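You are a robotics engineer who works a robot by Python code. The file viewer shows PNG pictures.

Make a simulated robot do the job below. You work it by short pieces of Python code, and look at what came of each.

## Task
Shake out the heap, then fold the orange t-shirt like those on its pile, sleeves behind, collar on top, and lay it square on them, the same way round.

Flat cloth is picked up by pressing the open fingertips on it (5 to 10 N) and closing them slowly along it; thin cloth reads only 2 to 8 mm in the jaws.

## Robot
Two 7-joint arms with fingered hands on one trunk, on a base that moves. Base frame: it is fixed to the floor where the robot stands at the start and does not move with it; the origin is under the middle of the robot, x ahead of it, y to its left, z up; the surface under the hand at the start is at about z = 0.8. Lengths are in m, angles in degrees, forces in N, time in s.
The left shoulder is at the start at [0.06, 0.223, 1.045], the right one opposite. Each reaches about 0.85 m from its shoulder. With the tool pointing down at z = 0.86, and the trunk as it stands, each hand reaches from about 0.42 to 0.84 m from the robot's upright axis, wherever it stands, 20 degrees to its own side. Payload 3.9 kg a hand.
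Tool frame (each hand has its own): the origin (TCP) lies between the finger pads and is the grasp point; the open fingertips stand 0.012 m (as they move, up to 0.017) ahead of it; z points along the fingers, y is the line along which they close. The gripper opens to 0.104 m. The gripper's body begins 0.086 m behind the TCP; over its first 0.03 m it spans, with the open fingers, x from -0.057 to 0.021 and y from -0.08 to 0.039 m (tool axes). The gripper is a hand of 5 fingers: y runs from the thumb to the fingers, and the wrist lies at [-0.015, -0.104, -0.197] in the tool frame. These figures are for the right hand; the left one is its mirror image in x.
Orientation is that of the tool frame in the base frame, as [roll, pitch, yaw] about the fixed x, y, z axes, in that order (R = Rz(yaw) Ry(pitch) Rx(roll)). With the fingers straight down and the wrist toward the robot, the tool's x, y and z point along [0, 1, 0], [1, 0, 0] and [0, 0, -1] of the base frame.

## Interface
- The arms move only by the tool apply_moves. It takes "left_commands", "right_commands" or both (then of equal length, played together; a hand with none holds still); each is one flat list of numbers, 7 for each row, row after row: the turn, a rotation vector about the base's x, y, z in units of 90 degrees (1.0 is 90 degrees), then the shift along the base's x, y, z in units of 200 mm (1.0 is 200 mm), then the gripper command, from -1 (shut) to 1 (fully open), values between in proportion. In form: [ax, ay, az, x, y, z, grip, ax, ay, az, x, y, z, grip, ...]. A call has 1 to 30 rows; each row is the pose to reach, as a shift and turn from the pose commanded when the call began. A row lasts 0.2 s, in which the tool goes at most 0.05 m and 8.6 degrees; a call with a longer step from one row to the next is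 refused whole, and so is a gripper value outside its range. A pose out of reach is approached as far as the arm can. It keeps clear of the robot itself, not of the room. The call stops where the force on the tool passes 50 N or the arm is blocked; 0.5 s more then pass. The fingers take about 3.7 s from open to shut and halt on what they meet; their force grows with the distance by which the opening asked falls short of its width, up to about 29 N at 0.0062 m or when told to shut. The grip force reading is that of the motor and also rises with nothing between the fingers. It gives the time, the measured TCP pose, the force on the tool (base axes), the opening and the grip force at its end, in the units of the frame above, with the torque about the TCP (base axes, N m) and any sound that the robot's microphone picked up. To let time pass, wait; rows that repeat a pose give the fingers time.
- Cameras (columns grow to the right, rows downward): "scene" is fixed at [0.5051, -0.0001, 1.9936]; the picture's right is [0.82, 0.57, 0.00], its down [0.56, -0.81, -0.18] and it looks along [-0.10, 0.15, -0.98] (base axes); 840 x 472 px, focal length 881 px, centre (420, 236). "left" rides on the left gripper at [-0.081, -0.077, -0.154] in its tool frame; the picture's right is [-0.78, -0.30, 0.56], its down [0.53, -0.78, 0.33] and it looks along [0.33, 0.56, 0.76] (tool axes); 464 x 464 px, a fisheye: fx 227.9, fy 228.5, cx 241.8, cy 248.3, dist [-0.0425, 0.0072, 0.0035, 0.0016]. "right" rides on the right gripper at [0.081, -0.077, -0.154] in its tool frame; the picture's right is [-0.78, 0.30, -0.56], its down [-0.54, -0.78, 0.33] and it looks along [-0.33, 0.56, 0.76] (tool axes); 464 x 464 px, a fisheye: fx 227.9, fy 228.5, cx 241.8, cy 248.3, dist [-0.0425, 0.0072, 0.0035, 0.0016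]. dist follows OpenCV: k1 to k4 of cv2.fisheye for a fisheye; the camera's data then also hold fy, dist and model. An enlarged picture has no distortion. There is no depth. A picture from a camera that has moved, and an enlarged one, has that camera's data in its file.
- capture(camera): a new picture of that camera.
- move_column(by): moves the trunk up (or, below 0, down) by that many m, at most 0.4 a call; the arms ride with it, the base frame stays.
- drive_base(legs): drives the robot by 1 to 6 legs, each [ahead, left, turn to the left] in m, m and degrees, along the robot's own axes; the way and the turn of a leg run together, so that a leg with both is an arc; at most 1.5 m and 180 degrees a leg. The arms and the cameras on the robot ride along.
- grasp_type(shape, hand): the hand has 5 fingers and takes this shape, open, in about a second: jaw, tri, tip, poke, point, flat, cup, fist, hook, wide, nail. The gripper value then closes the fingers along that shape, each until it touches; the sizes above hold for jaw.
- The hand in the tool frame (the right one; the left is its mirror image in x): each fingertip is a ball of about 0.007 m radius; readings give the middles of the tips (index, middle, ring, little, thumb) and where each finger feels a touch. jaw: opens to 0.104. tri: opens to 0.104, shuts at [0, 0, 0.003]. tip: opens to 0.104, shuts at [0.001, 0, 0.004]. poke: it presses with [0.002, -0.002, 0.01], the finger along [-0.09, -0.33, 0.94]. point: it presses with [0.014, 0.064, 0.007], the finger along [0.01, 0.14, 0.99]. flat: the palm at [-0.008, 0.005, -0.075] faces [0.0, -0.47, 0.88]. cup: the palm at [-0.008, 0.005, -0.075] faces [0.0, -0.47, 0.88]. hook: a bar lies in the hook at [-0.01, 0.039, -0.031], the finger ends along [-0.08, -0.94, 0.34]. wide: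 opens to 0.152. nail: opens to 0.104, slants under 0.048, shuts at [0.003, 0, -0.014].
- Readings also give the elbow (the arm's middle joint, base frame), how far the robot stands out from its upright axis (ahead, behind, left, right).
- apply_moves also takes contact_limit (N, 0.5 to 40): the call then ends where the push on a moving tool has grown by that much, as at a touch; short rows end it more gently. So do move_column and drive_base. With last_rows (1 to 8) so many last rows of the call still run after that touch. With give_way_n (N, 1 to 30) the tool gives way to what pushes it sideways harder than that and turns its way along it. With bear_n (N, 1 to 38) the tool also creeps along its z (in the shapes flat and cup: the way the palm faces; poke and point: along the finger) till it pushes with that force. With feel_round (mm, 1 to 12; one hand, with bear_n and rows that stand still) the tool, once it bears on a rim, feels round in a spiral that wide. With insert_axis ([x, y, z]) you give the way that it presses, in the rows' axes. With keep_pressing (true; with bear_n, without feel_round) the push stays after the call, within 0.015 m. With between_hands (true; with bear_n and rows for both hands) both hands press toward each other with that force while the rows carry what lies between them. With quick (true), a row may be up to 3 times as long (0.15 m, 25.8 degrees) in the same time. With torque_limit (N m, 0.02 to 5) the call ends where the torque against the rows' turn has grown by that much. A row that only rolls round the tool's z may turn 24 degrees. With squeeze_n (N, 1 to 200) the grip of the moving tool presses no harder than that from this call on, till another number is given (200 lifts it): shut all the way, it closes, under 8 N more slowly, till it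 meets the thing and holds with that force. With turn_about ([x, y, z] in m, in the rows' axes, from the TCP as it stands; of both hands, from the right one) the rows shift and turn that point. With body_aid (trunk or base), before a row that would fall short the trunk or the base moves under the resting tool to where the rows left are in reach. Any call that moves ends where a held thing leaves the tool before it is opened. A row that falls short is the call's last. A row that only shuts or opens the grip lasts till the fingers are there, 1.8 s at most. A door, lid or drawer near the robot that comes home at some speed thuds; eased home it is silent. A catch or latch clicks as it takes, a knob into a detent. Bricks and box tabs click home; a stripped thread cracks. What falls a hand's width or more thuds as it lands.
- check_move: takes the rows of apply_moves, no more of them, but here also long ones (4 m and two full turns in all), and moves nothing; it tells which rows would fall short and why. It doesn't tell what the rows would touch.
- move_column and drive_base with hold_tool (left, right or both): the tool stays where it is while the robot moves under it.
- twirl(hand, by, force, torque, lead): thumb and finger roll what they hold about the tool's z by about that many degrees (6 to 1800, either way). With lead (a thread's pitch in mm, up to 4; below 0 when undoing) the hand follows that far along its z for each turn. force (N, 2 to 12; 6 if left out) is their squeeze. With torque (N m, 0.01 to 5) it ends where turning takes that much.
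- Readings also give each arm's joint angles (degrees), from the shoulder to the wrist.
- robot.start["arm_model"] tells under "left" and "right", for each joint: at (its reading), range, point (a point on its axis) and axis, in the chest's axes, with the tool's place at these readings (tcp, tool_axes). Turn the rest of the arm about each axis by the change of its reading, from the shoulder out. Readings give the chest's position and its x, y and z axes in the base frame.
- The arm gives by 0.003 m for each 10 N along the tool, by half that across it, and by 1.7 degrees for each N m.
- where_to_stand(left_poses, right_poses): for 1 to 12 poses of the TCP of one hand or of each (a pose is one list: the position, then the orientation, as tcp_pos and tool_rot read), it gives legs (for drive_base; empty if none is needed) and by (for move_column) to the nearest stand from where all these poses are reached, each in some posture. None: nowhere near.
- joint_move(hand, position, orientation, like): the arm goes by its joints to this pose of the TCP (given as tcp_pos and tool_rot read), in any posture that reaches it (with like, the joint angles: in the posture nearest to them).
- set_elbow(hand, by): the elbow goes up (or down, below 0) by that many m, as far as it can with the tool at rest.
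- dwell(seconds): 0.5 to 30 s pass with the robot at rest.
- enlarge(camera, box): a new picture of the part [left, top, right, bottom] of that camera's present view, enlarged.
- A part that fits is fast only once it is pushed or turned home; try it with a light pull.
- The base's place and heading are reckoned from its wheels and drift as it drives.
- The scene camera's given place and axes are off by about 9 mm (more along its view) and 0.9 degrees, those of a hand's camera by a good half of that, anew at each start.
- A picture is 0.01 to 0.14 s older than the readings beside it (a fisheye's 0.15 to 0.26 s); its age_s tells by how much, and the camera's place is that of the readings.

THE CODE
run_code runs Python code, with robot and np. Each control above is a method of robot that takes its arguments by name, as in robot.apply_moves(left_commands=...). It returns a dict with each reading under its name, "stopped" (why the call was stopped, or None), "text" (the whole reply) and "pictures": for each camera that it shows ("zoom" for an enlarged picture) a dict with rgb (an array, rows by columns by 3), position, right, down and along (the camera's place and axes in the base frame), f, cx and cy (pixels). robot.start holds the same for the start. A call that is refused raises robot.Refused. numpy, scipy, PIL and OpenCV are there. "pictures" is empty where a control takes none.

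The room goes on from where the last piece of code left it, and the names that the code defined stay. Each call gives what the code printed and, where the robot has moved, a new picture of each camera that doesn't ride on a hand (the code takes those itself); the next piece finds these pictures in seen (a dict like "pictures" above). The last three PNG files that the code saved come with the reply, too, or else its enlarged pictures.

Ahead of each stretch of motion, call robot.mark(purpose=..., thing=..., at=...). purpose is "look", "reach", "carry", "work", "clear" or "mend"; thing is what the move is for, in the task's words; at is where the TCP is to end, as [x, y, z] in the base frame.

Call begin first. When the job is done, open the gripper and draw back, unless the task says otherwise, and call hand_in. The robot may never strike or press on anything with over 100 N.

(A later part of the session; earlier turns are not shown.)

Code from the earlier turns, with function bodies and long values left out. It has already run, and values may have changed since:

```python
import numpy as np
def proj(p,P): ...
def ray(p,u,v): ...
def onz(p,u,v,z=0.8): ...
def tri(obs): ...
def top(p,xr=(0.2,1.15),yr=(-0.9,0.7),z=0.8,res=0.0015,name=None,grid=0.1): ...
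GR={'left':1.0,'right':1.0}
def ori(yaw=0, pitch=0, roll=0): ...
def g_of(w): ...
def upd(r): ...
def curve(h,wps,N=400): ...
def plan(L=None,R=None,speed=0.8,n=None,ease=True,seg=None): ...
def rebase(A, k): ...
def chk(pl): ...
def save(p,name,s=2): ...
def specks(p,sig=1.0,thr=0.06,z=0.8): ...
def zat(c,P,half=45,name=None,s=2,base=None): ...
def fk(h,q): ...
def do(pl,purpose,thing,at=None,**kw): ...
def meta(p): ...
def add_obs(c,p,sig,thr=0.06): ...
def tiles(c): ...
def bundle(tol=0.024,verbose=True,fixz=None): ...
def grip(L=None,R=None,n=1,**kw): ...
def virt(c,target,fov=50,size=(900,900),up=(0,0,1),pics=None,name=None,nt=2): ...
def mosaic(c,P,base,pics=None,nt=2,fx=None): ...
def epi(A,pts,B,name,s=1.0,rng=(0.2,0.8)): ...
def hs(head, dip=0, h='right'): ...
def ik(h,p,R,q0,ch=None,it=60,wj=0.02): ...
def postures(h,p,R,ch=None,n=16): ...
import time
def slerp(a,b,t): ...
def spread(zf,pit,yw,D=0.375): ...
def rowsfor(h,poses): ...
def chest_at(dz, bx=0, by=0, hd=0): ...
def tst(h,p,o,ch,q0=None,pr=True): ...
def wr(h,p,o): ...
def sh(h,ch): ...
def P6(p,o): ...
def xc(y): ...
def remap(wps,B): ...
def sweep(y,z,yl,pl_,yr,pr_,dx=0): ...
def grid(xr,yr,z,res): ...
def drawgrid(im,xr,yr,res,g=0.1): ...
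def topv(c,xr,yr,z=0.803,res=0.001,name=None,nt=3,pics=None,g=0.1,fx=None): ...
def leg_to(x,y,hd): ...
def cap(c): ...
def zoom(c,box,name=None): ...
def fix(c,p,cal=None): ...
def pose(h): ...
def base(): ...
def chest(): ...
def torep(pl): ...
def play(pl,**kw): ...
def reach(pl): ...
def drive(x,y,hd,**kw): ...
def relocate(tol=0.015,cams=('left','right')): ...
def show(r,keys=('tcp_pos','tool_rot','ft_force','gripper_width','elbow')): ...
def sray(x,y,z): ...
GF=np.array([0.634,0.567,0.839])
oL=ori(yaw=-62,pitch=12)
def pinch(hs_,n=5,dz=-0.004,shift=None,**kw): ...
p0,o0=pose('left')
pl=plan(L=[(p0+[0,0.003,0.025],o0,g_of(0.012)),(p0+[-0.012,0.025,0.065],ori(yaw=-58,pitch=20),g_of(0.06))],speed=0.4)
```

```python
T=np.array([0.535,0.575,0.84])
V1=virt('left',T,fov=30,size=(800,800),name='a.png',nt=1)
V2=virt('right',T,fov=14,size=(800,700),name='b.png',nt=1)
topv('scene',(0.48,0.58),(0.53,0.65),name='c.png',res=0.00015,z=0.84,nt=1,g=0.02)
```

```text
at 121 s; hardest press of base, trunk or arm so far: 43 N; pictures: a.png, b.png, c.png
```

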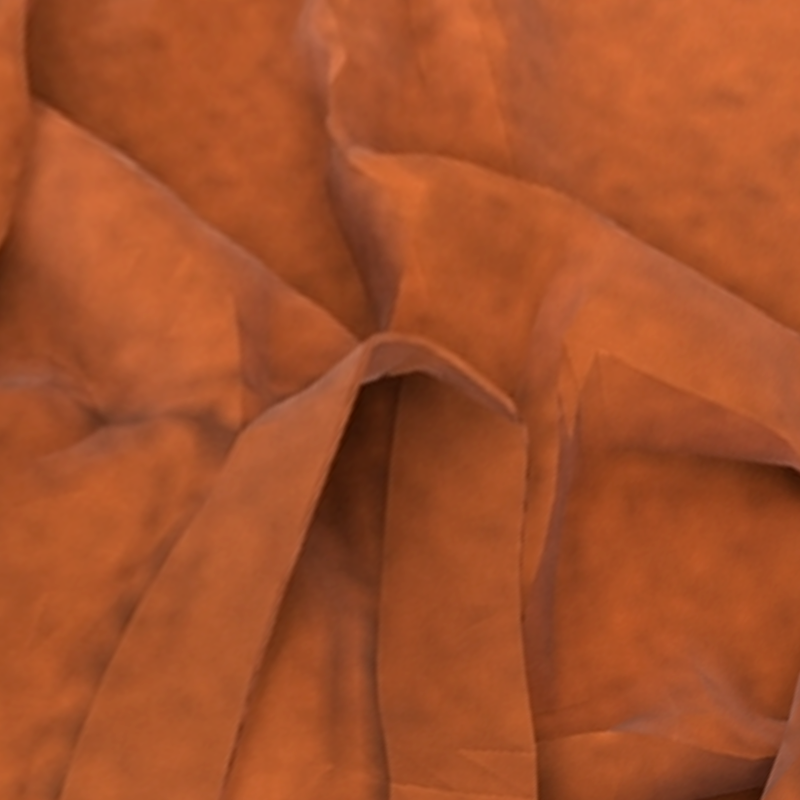

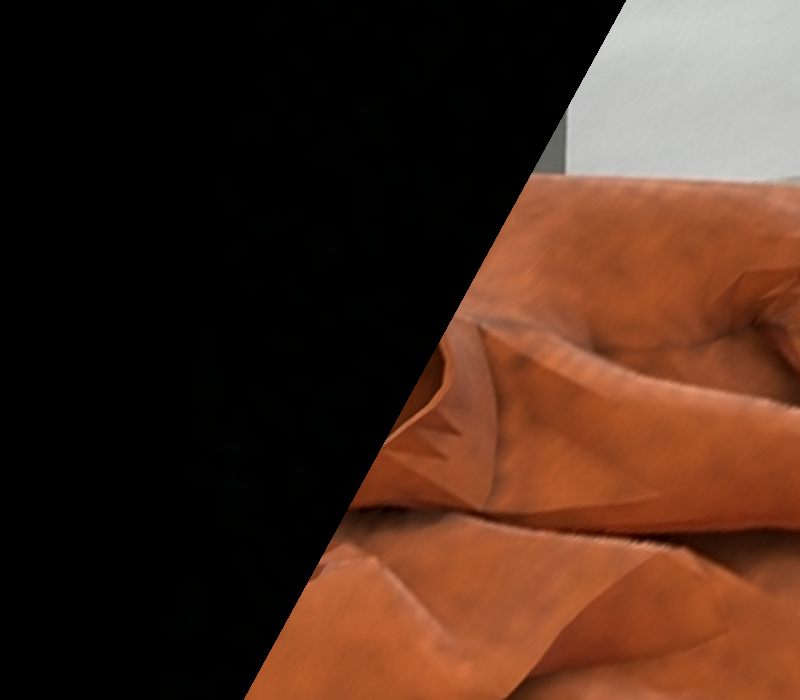

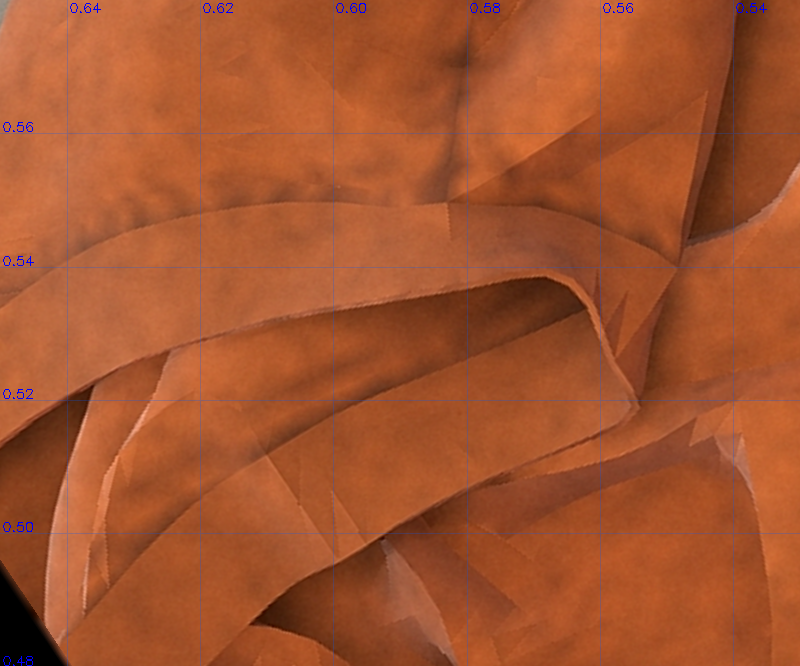

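```python
for nm,o in [('top',[sray(0.5385,0.568,0.84),(V1,375,337)]),('low',[sray(0.519,0.5545,0.84),(V1,523,420)]),('base',[sray(0.5495,0.583,0.84),(V1,240,432)]),('under',[sray(0.514,0.539,0.84),(V1,598,353)])]:
    print(nm,*tri(o))
```

```text
top [0.54024394 0.56827134 0.84058709] [0.001781164410433454, 0.0017811644104332445]
low [0.52072745 0.56240448 0.82416368] [0.0015076255103551547, 0.0015076255103552145]
base [0.5510845 0.5861348 0.8349619] [0.0014282721680222187, 0.001428272168022274]
under [0.51583394 0.54719591 0.82300257] [0.0016690336248800946, 0.0016690336248800645]
at 121 s; hardest press of base, trunk or arm so far: 43 N; pictures: none, as the robot has not moved
```

```python
G=np.array([0.533,0.564,0.8295]); oL=ori(yaw=-62,pitch=8)
pl=plan(L=[(G+[0,0.004,0.05],oL,g_of(0.032)),(G,oL,g_of(0.032))],speed=0.45)
r=do(pl,'reach','orange t-shirt, collar',at=G)
V1=virt('left',G,fov=36,size=(700,700),name='a.png',nt=1)
r=pinch(['left'],n=7,dz=0)
V1=virt('left',G,fov=36,size=(700,700),name='b.png',nt=1)
V2=virt('right',G+[0.02,0,0],fov=16,size=(700,600),name='c.png',nt=1)
```

```text
t 124.0 stopped: None ['hardest press of base, trunk or arm so far: 43 N']
  left tcp_pos=[0.5297, 0.5599, 0.829] tool_rot=[171.8, 0.1, 28.2] ft_force=[0.1, -0.1, 0.2] gripper_width=0.0316 elbow=[0.238, 0.823, 1.128]
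  right tcp_pos=[0.4903, 0.1189, 0.9418] tool_rot=[175.1, 0.1, 97.6] ft_force=[0.2, -0.3, -0.3] gripper_width=0.0446 elbow=[0.139, -0.101, 1.087]
t 126.3 stopped: None ['hardest press of base, trunk or arm so far: 43 N']
  left tcp_pos=[0.5299, 0.5598, 0.8292] tool_rot=[171.8, 0.1, 28.2] ft_force=[0.5, 0.2, 0.1] gripper_width=0.0037 elbow=[0.238, 0.823, 1.129]
  right tcp_pos=[0.4903, 0.1189, 0.9418] tool_rot=[175.1, 0.1, 97.6] ft_force=[0.1, -0.3, -0.4] gripper_width=0.0446 elbow=[0.139, -0.101, 1.087]
left 28.9 None [[-0.0029, 0.0121, 0.0045], [0.0112, 0.0038, 0.0021], [0.0276, 0.0036, -0.0006], [0.042, 0.0066, -0.0113], [-0.0024, -0.0012, -0.001]]
at 127 s; hardest press of base, trunk or arm so far: 43 N; pictures: scene, a.png, b.png, c.png
```

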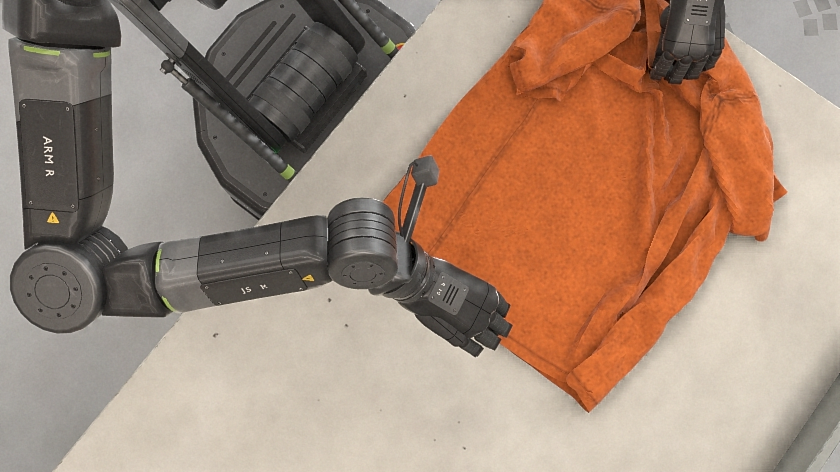

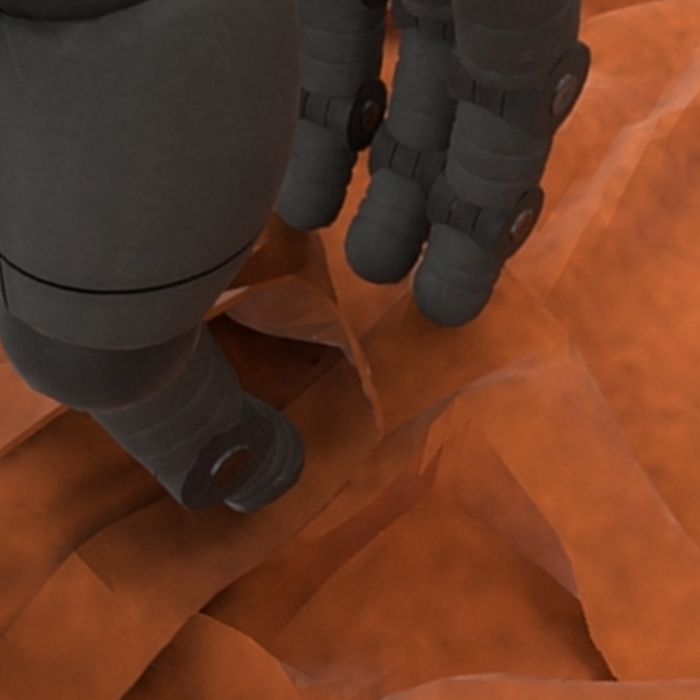

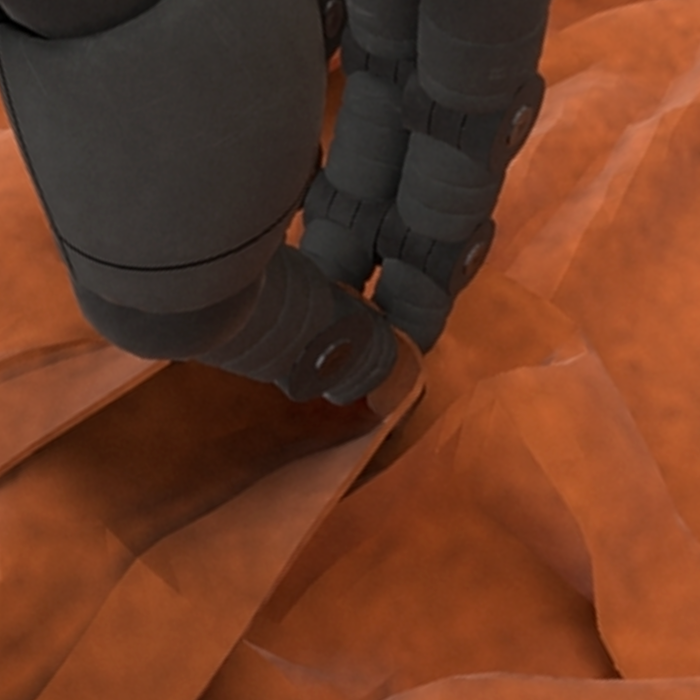

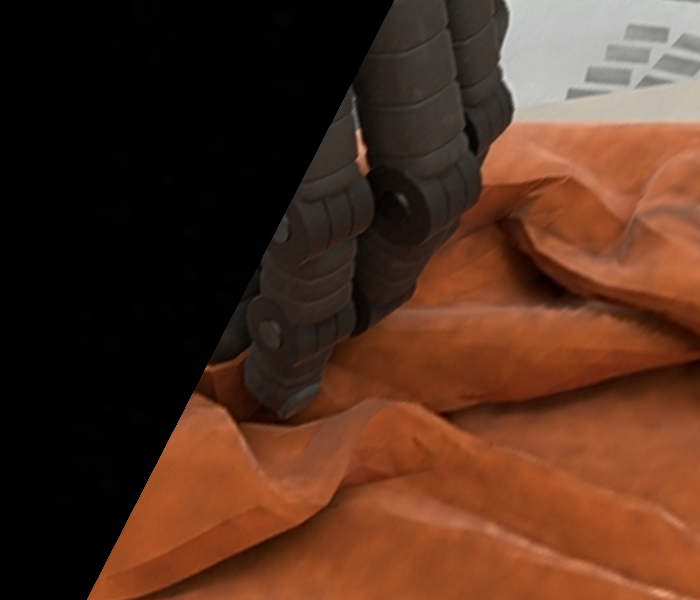

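```python
p0,o0=pose('left')
pl=plan(L=[(p0+[0.0,-0.01,0.10],ori(yaw=-58,pitch=10)),((0.56,0.49,1.22),ori(yaw=-35,pitch=30)),((0.59,0.46,1.56),ori(yaw=-5,pitch=50))],
        R=[((0.485,0.10,0.99),ori(yaw=10,pitch=10)),((0.47,0.10,1.10),ori(yaw=22,pitch=35)),((0.46,0.16,1.22),ori(yaw=35,pitch=60))],speed=0.75)
r=do(pl,'work','orange t-shirt, lift it by the collar')
print(r['right_joint angles'],r['left_joint angles'])
time.sleep(2.5)
VRa=virt('right',(0.58,0.45,1.24),fov=90,size=(800,1100),name='a.png',nt=3)
```

```text
t 132.5 stopped: None ['hardest press of base, trunk or arm so far: 43 N']
  left tcp_pos=[0.5869, 0.4556, 1.5598] tool_rot=[129.9, -0.2, 84.9] ft_force=[0.2, 0.3, -1.0] gripper_width=0.0 elbow=[0.256, 0.714, 1.436]
  right tcp_pos=[0.4572, 0.1532, 1.2179] tool_rot=[120.0, 0.0, 125.0] ft_force=[0.3, -0.4, -0.1] gripper_width=0.0446 elbow=[0.043, -0.161, 1.163]
[29.8, 74.8, -24.2, 127.1, 41.1, -7.6, 40.9] [130.9, 25.8, -80.1, 76.3, 52.3, -68.2, 53.1]
at 135 s; hardest press of base, trunk or arm so far: 43 N; pictures: scene, a.png
```

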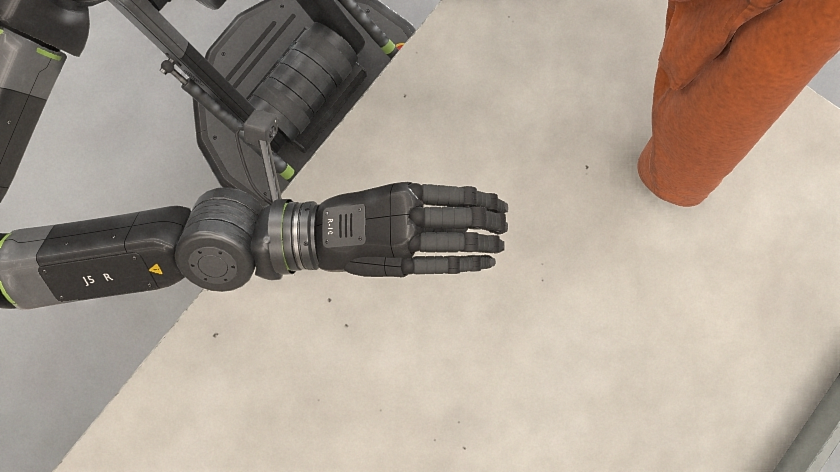

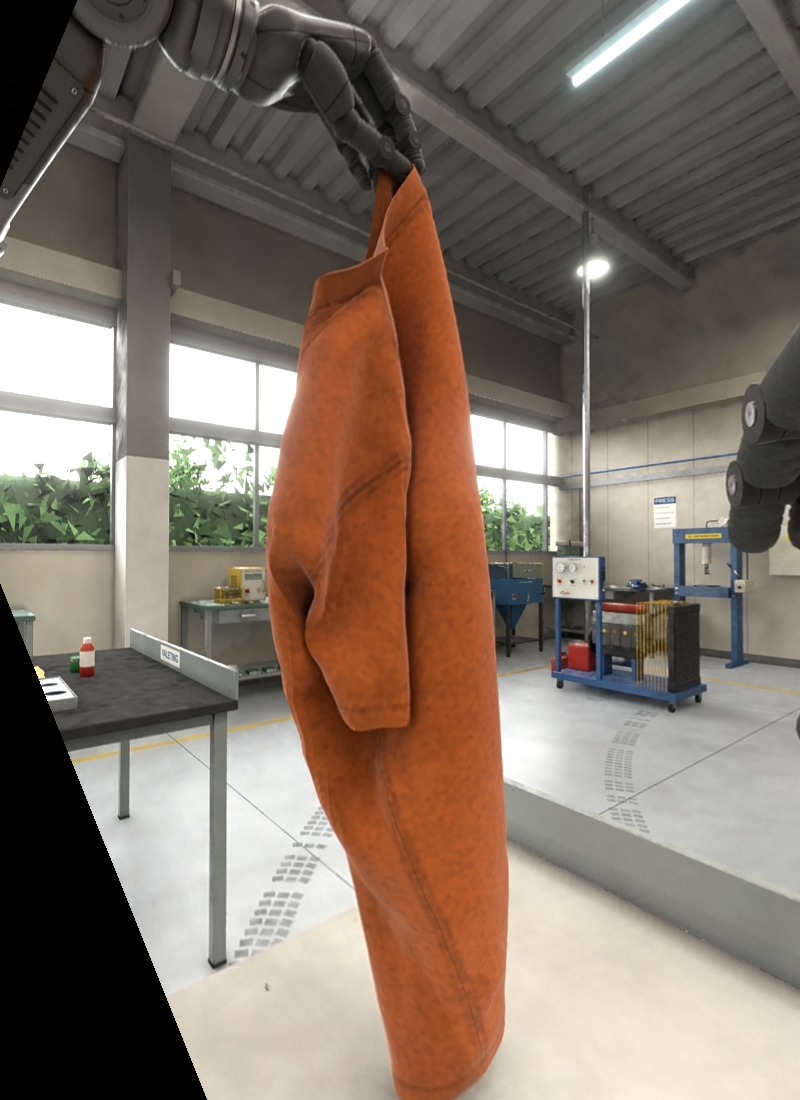

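```python
VLa=virt('left',(0.56,0.40,1.33),fov=70,size=(900,900),name='b.png',nt=2)
VRb=virt('right',(0.56,0.42,1.33),fov=50,size=(800,1000),name='a.png',nt=2)
save(zoom('scene',[560,0,840,230]),'c.png',1.2)
```

```text
at 136 s; hardest press of base, trunk or arm so far: 43 N; pictures: b.png, a.png, c.png
```

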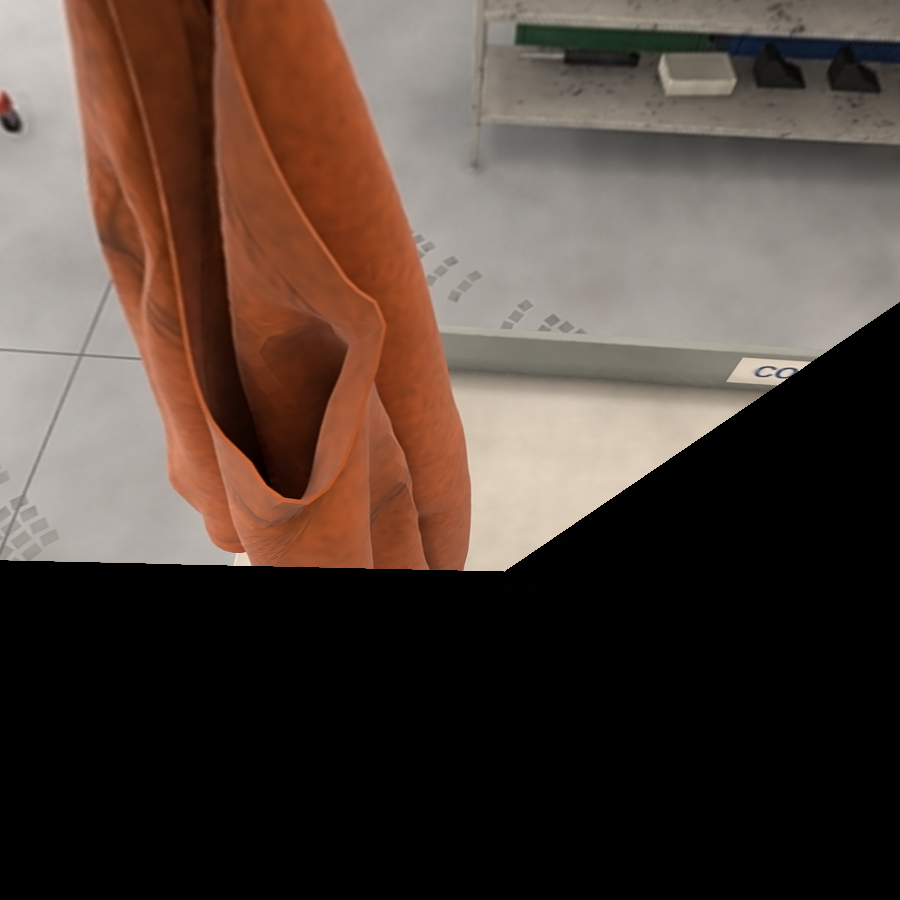

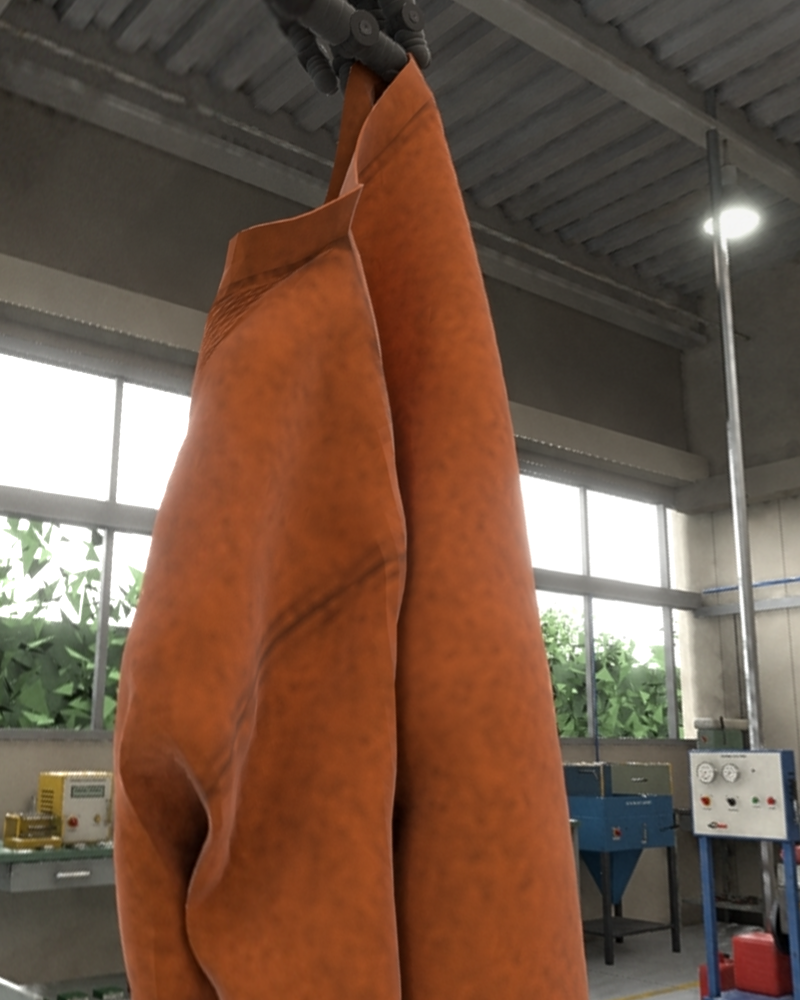

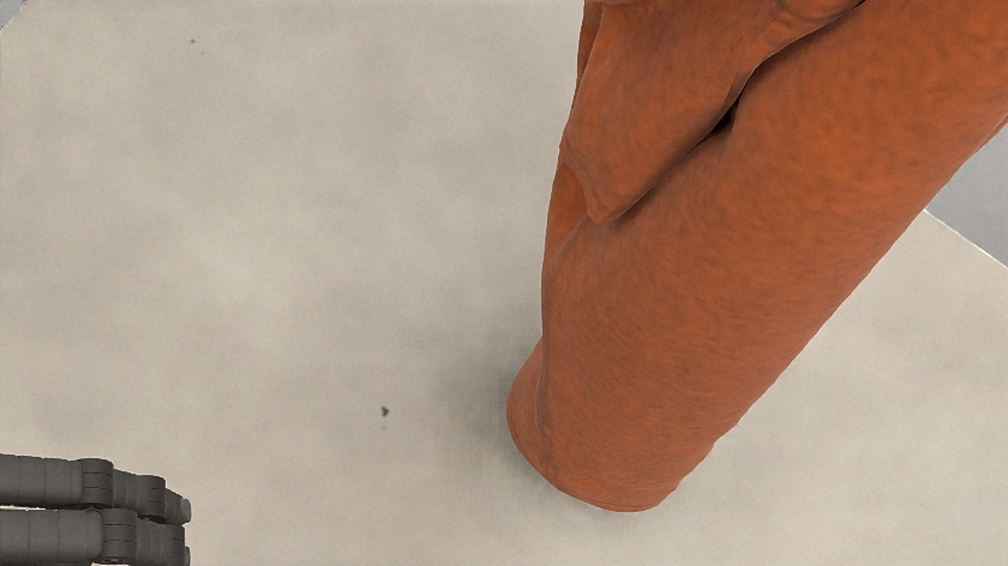

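```python
for nm,a,b in [('junction',(405,486),(402,560)),('collar tip',(380,305),(361,186)),('collar front',(300,502),(232,237)),('armhole',(372,514),(300,620)),('armhole2',(372,514),(330,600))]:
    print(nm,*tri([(VLa,*a),(VRb,*b)]))
VSa=fix('scene',zoom('scene',[560,0,840,230]))
print('cuff',*tri([(VSa,605/1.2,220/1.2),(VRa,408,722)]))
epi(VRb,[(402,560),(370,572),(330,598),(270,645),(540,600),(450,570)],VLa,'a.png',1.0,(0.3,0.6))
```

```text
junction [0.55566013 0.41949964 1.30463488] [0.003682373046812614, 0.0036823730468126016]
collar tip [0.53828257 0.41909476 1.45742003] [0.0007260856307765564, 0.0007260856307767399]
collar front [0.49300768 0.44181887 1.42714651] [0.0011305526442394302, 0.0011305526442393177]
armhole [0.53961426 0.44418378 1.28477393] [0.007209091199615965, 0.0072090911996159236]
armhole2 [0.54251213 0.43957181 1.29105213] [0.0008458075356196563, 0.0008458075356195459]
cuff [0.55192002 0.4109196  1.11571874] [0.00010737683914833056, 0.00010737683914830382]
at 136 s; hardest press of base, trunk or arm so far: 43 N; pictures: a.png
```

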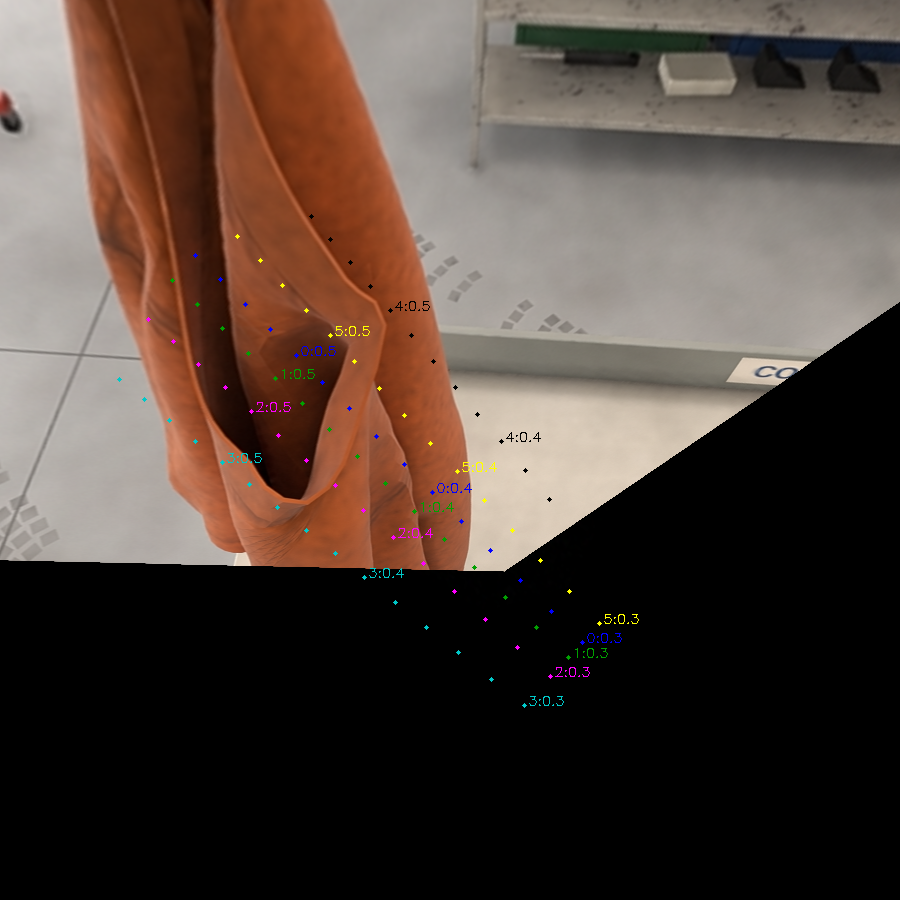

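```python
J=np.array([0.557,0.417,1.305]); oR=hs(112,12)
zt=oR.apply([0,0,1]); yt=oR.apply([0,1,0])
G=J+zt*0.02-yt*0.009
pre=G-zt*0.085
pl=plan(R=[((0.53,0.21,1.28),slerp(pose('right')[1],oR,0.55),g_of(0.042)),(pre,oR,g_of(0.042))],speed=0.8)
print(pre,reach(pl))
r=do(pl,'reach','orange t-shirt, left shoulder',at=G); print(r['right_joint angles'])
VRc=virt('right',J,fov=55,size=(900,900),name='a.png',nt=2)
VLc=virt('left',J,fov=36,size=(800,800),name='b.png',nt=1)
```

```text
[0.57247268 0.35467857 1.31851426] (True, 'every row is in reach')
t 139.5 stopped: None ['hardest press of base, trunk or arm so far: 43 N']
  left tcp_pos=[0.5878, 0.4575, 1.5599] tool_rot=[129.9, -0.1, 85.0] ft_force=[0.1, 0.4, -1.1] gripper_width=0.0 elbow=[0.256, 0.714, 1.435]
  right tcp_pos=[0.57, 0.3519, 1.3192] tool_rot=[-180.0, -78.2, 112.0] ft_force=[0.5, -0.2, 0.0] gripper_width=0.0425 elbow=[0.291, 0.008, 1.232]
[88.1, 26.8, -61.6, 63.5, 133.2, -54.2, 30.4]
at 140 s; hardest press of base, trunk or arm so far: 43 N; pictures: scene, a.png, b.png
```

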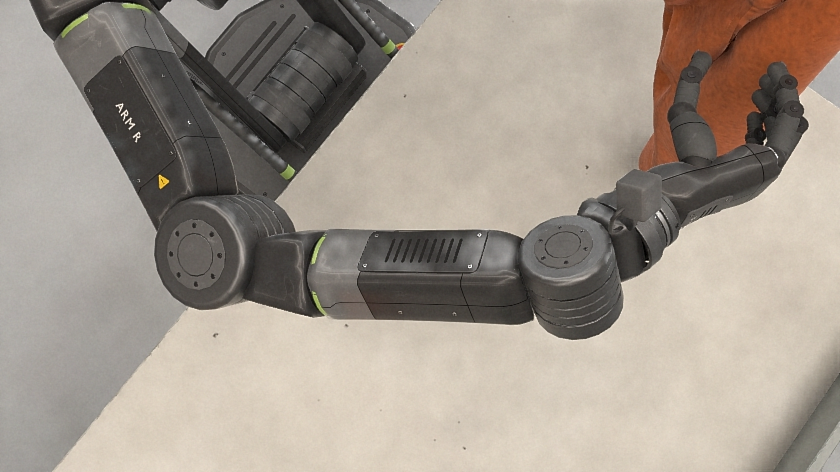

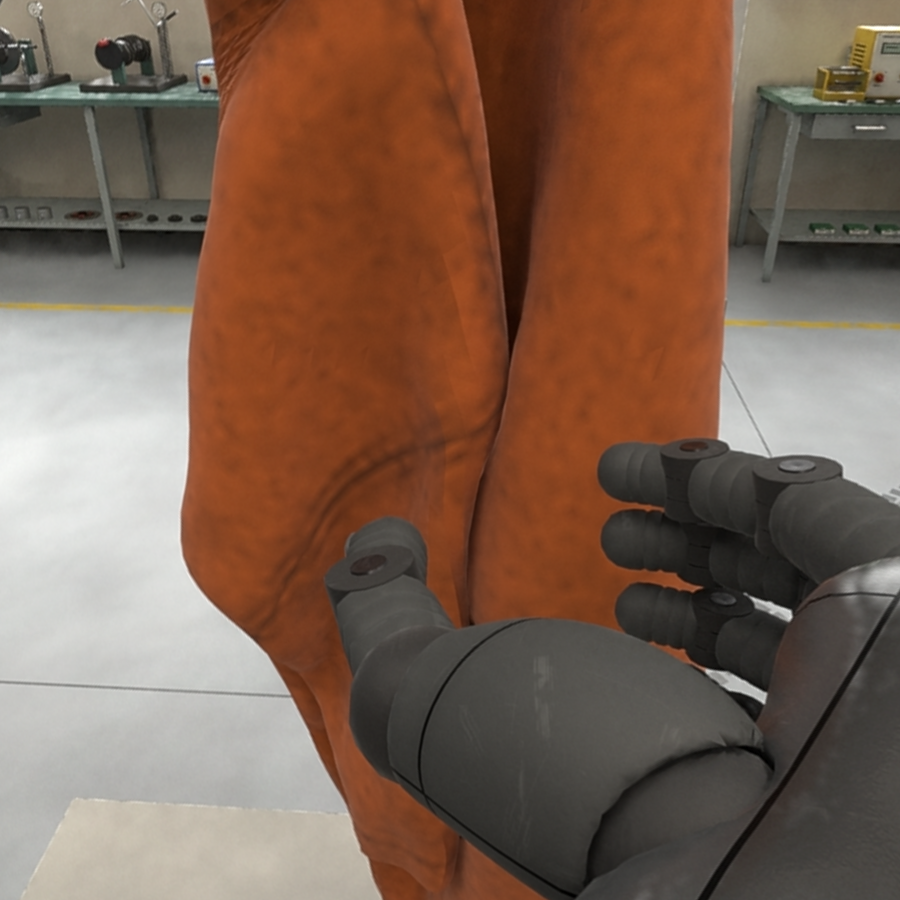

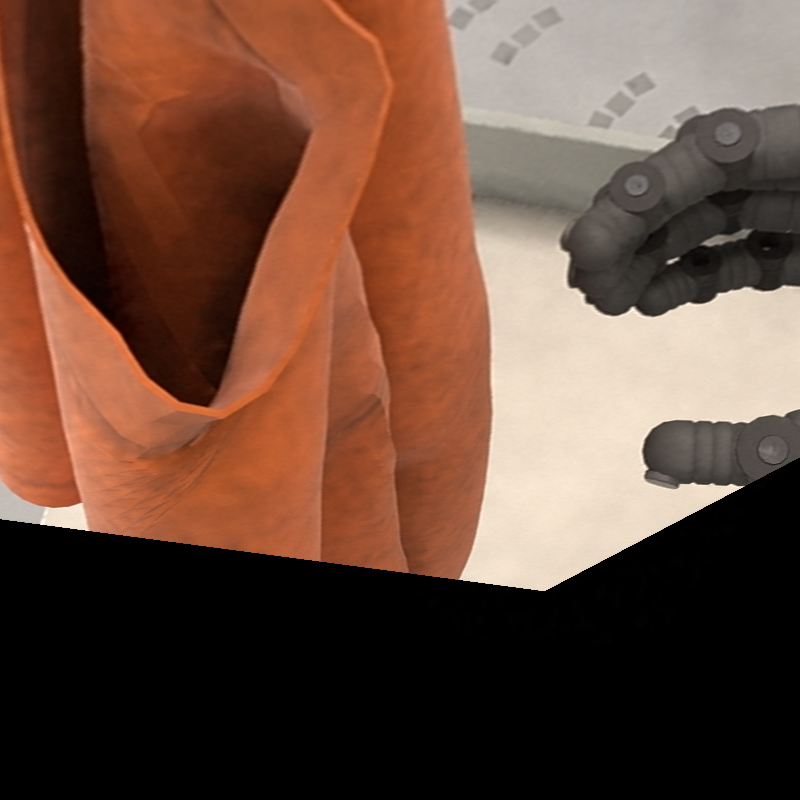

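```python
def curve3(A,pa,B,pb):
    pb=np.array(pb,float); t=np.linspace(0,len(pb)-1,300); q=np.c_[np.interp(t,np.arange(len(pb)),pb[:,0]),np.interp(t,np.arange(len(pb)),pb[:,1])]
    out=[]
    for u,v in pa:
        best=min((tri([(A,u,v),(B,a,b)]) for a,b in q),key=lambda s:s[1][0]); out.append(best[0]); print(np.round(best[0],3),round(best[1][0],4))
    return np.array(out)
print('seam'); SE=curve3(VRc,[(420,3),(447,80),(470,150),(486,220),(497,300),(500,400)],VRb,[(350,240),(362,290),(378,350),(387,420),(396,490),(402,555)])
print('armhole'); AH=curve3(VRc,[(480,432),(430,445),(380,457),(340,485),(305,540),(270,610)],VRb,[(402,558),(370,572),(330,598),(290,625),(262,655),(245,730),(210,790)])
# horizontal cross-section tangents at z=1.33
for nm,V,pts in [('Rb col right',VRb,[(527,510)]),('Rc col right',VRc,[(725,300)]),('Rc col left',VRc,[(527,290)]),('Rc flap edge',VRc,[(503,290)]),('Rc flap left',VRc,[(195,300)]),('Rb flap left',VRb,[(155,510)])]:
    d=ray(V,*pts[0]); print(nm,np.round(V['position'],3),'heading',round(np.degrees(np.arctan2(d[1],d[0])),1),[np.round(V['position']+d*(y-V['position'][1])/d[1],3) for y in (0.42,0.45)])
```

```text
seam
[0.55  0.431 1.417] 0.0
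[0.556 0.431 1.4  ] 0.0001
[0.562 0.433 1.384] 0.0
[0.567 0.434 1.366] 0.0001
[0.57  0.434 1.343] 0.0001
[0.572 0.431 1.314] 0.0
armhole
[0.57  0.531 1.249] 0.0001
[0.551 0.426 1.302] 0.0
[0.534 0.451 1.283] 0.0
[0.522 0.439 1.279] 0.0001
[0.519 0.389 1.294] 0.0
[0.494 0.438 1.229] 0.0
Rb col right [0.279 0.123 1.233] heading 39.6 [array([0.637, 0.42 , 1.338]), array([0.674, 0.45 , 1.349])]
Rc col right [0.558 0.204 1.426] heading 71.7 [array([0.629, 0.42 , 1.349]), array([0.639, 0.45 , 1.338])]
Rc col left [0.558 0.204 1.426] heading 84.9 [array([0.577, 0.42 , 1.351]), array([0.58 , 0.45 , 1.341])]
Rc flap edge [0.558 0.204 1.426] heading 86.5 [array([0.571, 0.42 , 1.351]), array([0.573, 0.45 , 1.341])]
Rc flap left [0.558 0.204 1.426] heading 107.3 [array([0.49 , 0.42 , 1.348]), array([0.481, 0.45 , 1.338])]
Rb flap left [0.279 0.123 1.233] heading 59.7 [array([0.452, 0.42 , 1.309]), array([0.469, 0.45 , 1.317])]
at 140 s; hardest press of base, trunk or arm so far: 43 N; pictures: none, as the robot has not moved
```

```python
oR=hs(127,10); zt=oR.apply([0,0,1]); yt=oR.apply([0,1,0]); wo=0.07
def fromF(F): return np.array(F)-(wo/2+0.0075)*yt-0.004*zt
W=[(fromF((0.592,0.385,1.324)),oR,g_of(wo)),(fromF((0.587,0.425,1.322)),oR),(fromF((0.583,0.452,1.32)),oR),(fromF((0.562,0.457,1.316)),oR)]
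pl=plan(R=W,speed=0.3); print(len(pl['right']))
r=do(pl,'reach','orange t-shirt, left shoulder'); print(r['right_joint angles'])
VRd=virt('right',J,fov=45,size=(900,900),name='a.png',nt=1)
VLd=virt('left',J,fov=30,size=(800,800),name='b.png',nt=1)
save(zoom('scene',[640,0,840,112]),'c.png',1.2)
```

```text
18
t 143.6 stopped: None ['hardest press of base, trunk or arm so far: 43 N']
  left tcp_pos=[0.5878, 0.4581, 1.5597] tool_rot=[129.9, -0.1, 85.1] ft_force=[0.6, 0.3, -1.0] gripper_width=0.0 elbow=[0.256, 0.714, 1.436]
  right tcp_pos=[0.5273, 0.4246, 1.3164] tool_rot=[-179.4, -80.1, 126.5] ft_force=[0.3, -0.4, -0.1] gripper_width=0.0707 elbow=[0.314, 0.066, 1.227]
[87.1, 15.9, -59.3, 57.0, 137.7, -63.2, 24.3]
at 145 s; hardest press of base, trunk or arm so far: 43 N; pictures: scene, a.png, b.png, c.png
```

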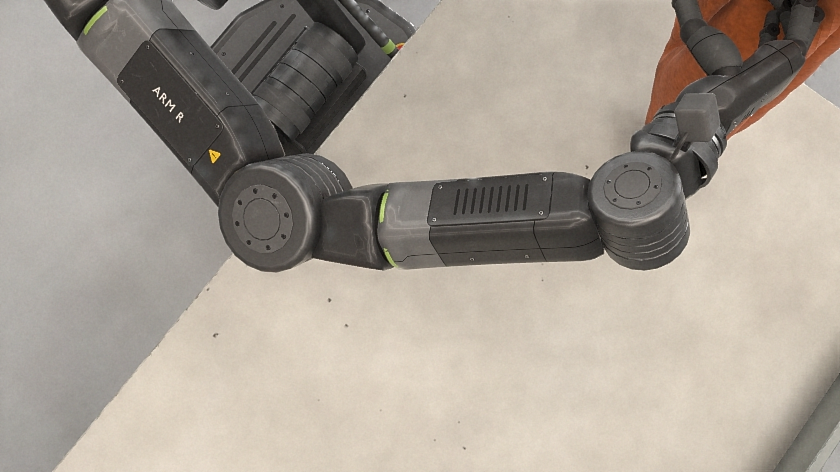

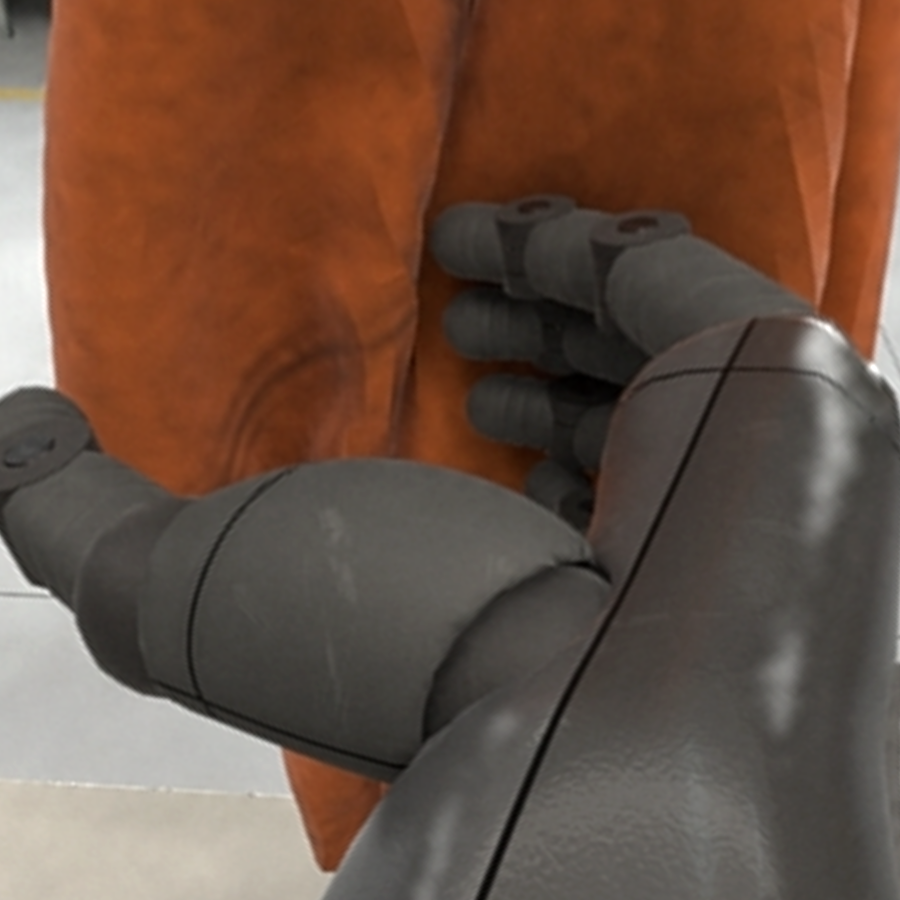

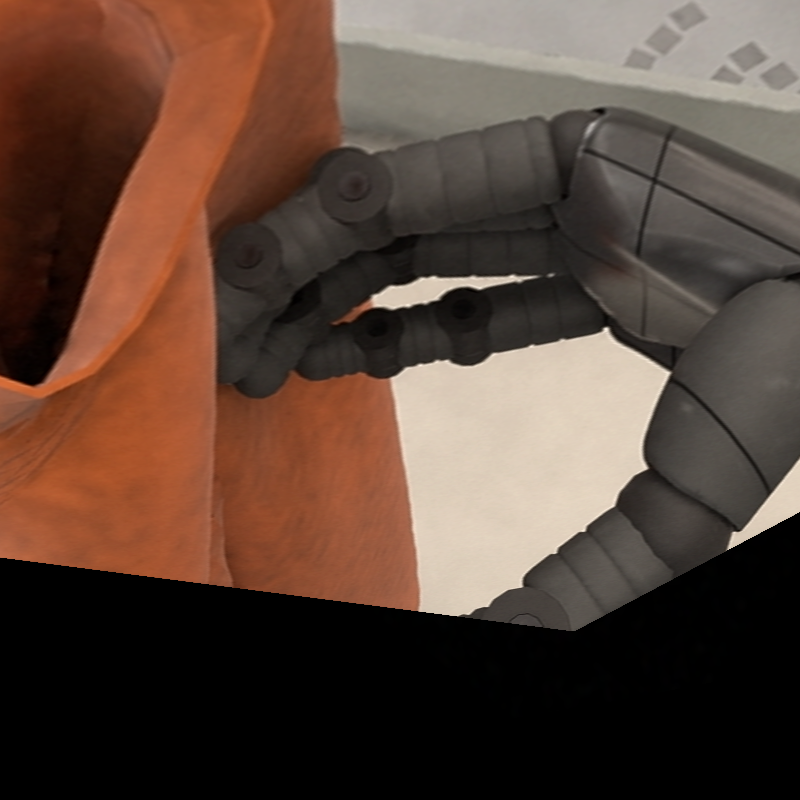

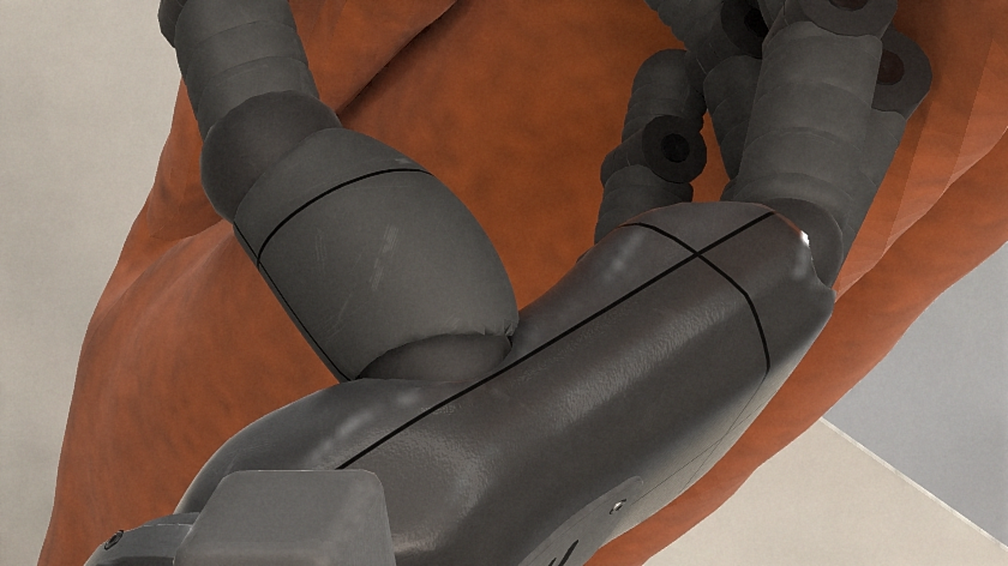

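```python
pR,oR0=pose('right'); pL,oL0=pose('left')
pl=plan(R=[(pR+[0.035,-0.06,0],oR0),((0.54,0.28,1.18),hs(100,10),g_of(0.09)),((0.51,0.27,1.03),hs(75,10),g_of(0.1))],
        L=[(pL+[0,0,0.01],oL0),((0.565,0.46,1.66),ori(yaw=-5,pitch=62)),((0.55,0.46,1.74),ori(yaw=-5,pitch=72))],speed=0.7)
r=do(pl,'reach','orange t-shirt, left hem corner',at=(0.55,0.42,1.03)); print(r['right_joint angles'],r['left_joint angles'])
time.sleep(3)
VRa=virt('right',(0.56,0.45,1.10),fov=75,size=(900,900),name='a.png',nt=2)
VSa=zoom('scene',[560,0,840,230]); save(VSa,'c.png',1.2)
```

```text
t 150.1 stopped: None ['hardest press of base, trunk or arm so far: 43 N']
  left tcp_pos=[0.5466, 0.4541, 1.7403] tool_rot=[108.3, 0.1, 84.8] ft_force=[0.3, 0.1, -1.4] gripper_width=0.0 elbow=[0.226, 0.671, 1.482]
  right tcp_pos=[0.5065, 0.2639, 1.0297] tool_rot=[179.4, -79.8, 75.4] ft_force=[0.5, -0.2, -0.4] gripper_width=0.097 elbow=[0.171, -0.113, 1.162]
[69.9, 55.7, -98.7, 108.0, 124.9, 20.0, 32.9] [140.6, 17.6, -76.7, 58.1, 44.0, -55.7, 48.2]
at 151 s; hardest press of base, trunk or arm so far: 43 N; pictures: scene, a.png, c.png
```

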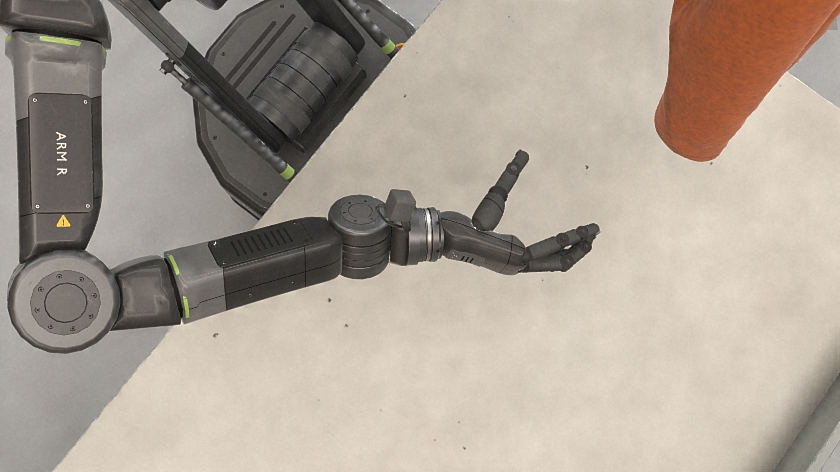

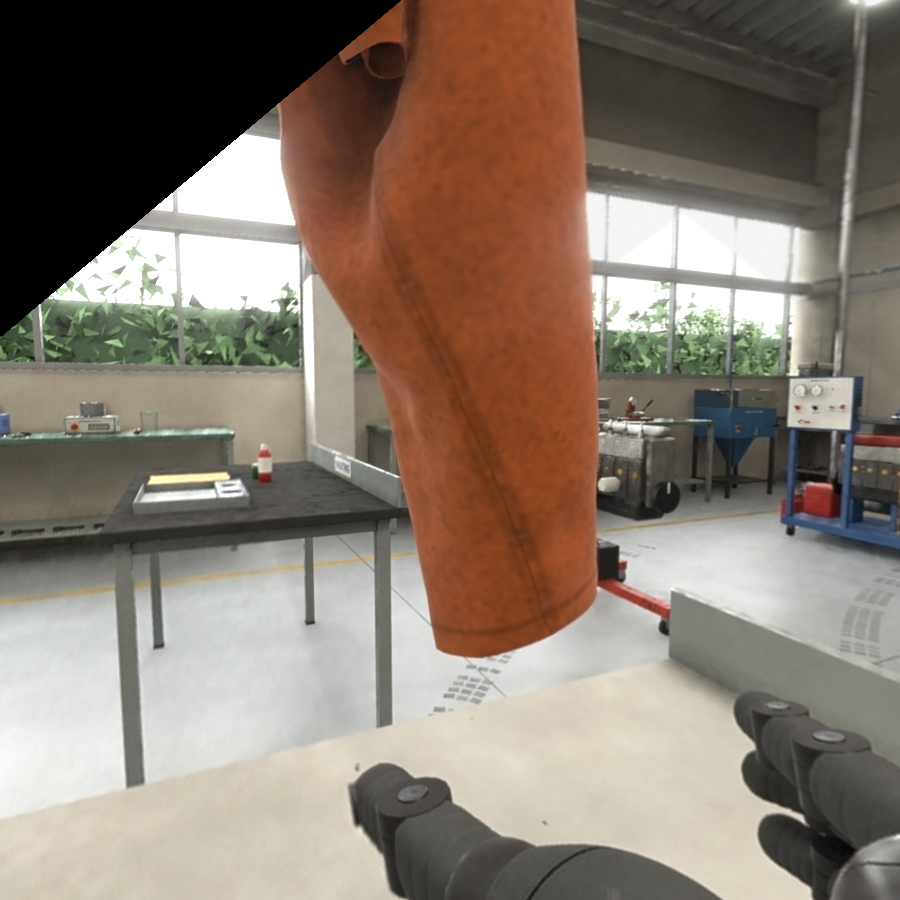

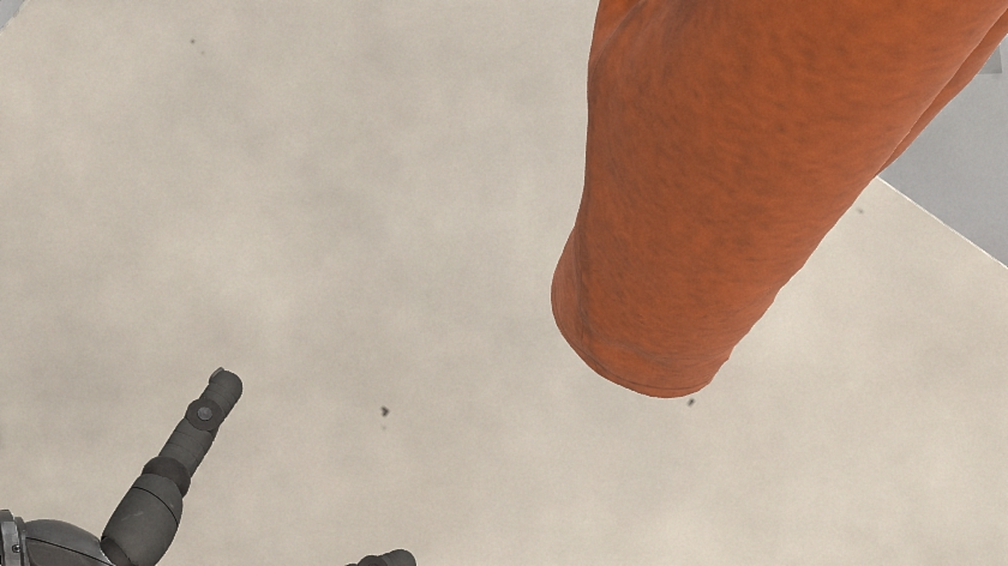

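```python
VRb=virt('right',(0.57,0.43,1.05),fov=36,size=(900,900),name='a.png',nt=2)
VSb=zoom('scene',[630,70,750,170]); save(VSb,'c.png',1.5); VSc=fix('scene',VSb)
```

```text
at 151 s; hardest press of base, trunk or arm so far: 43 N; pictures: a.png, c.png
```

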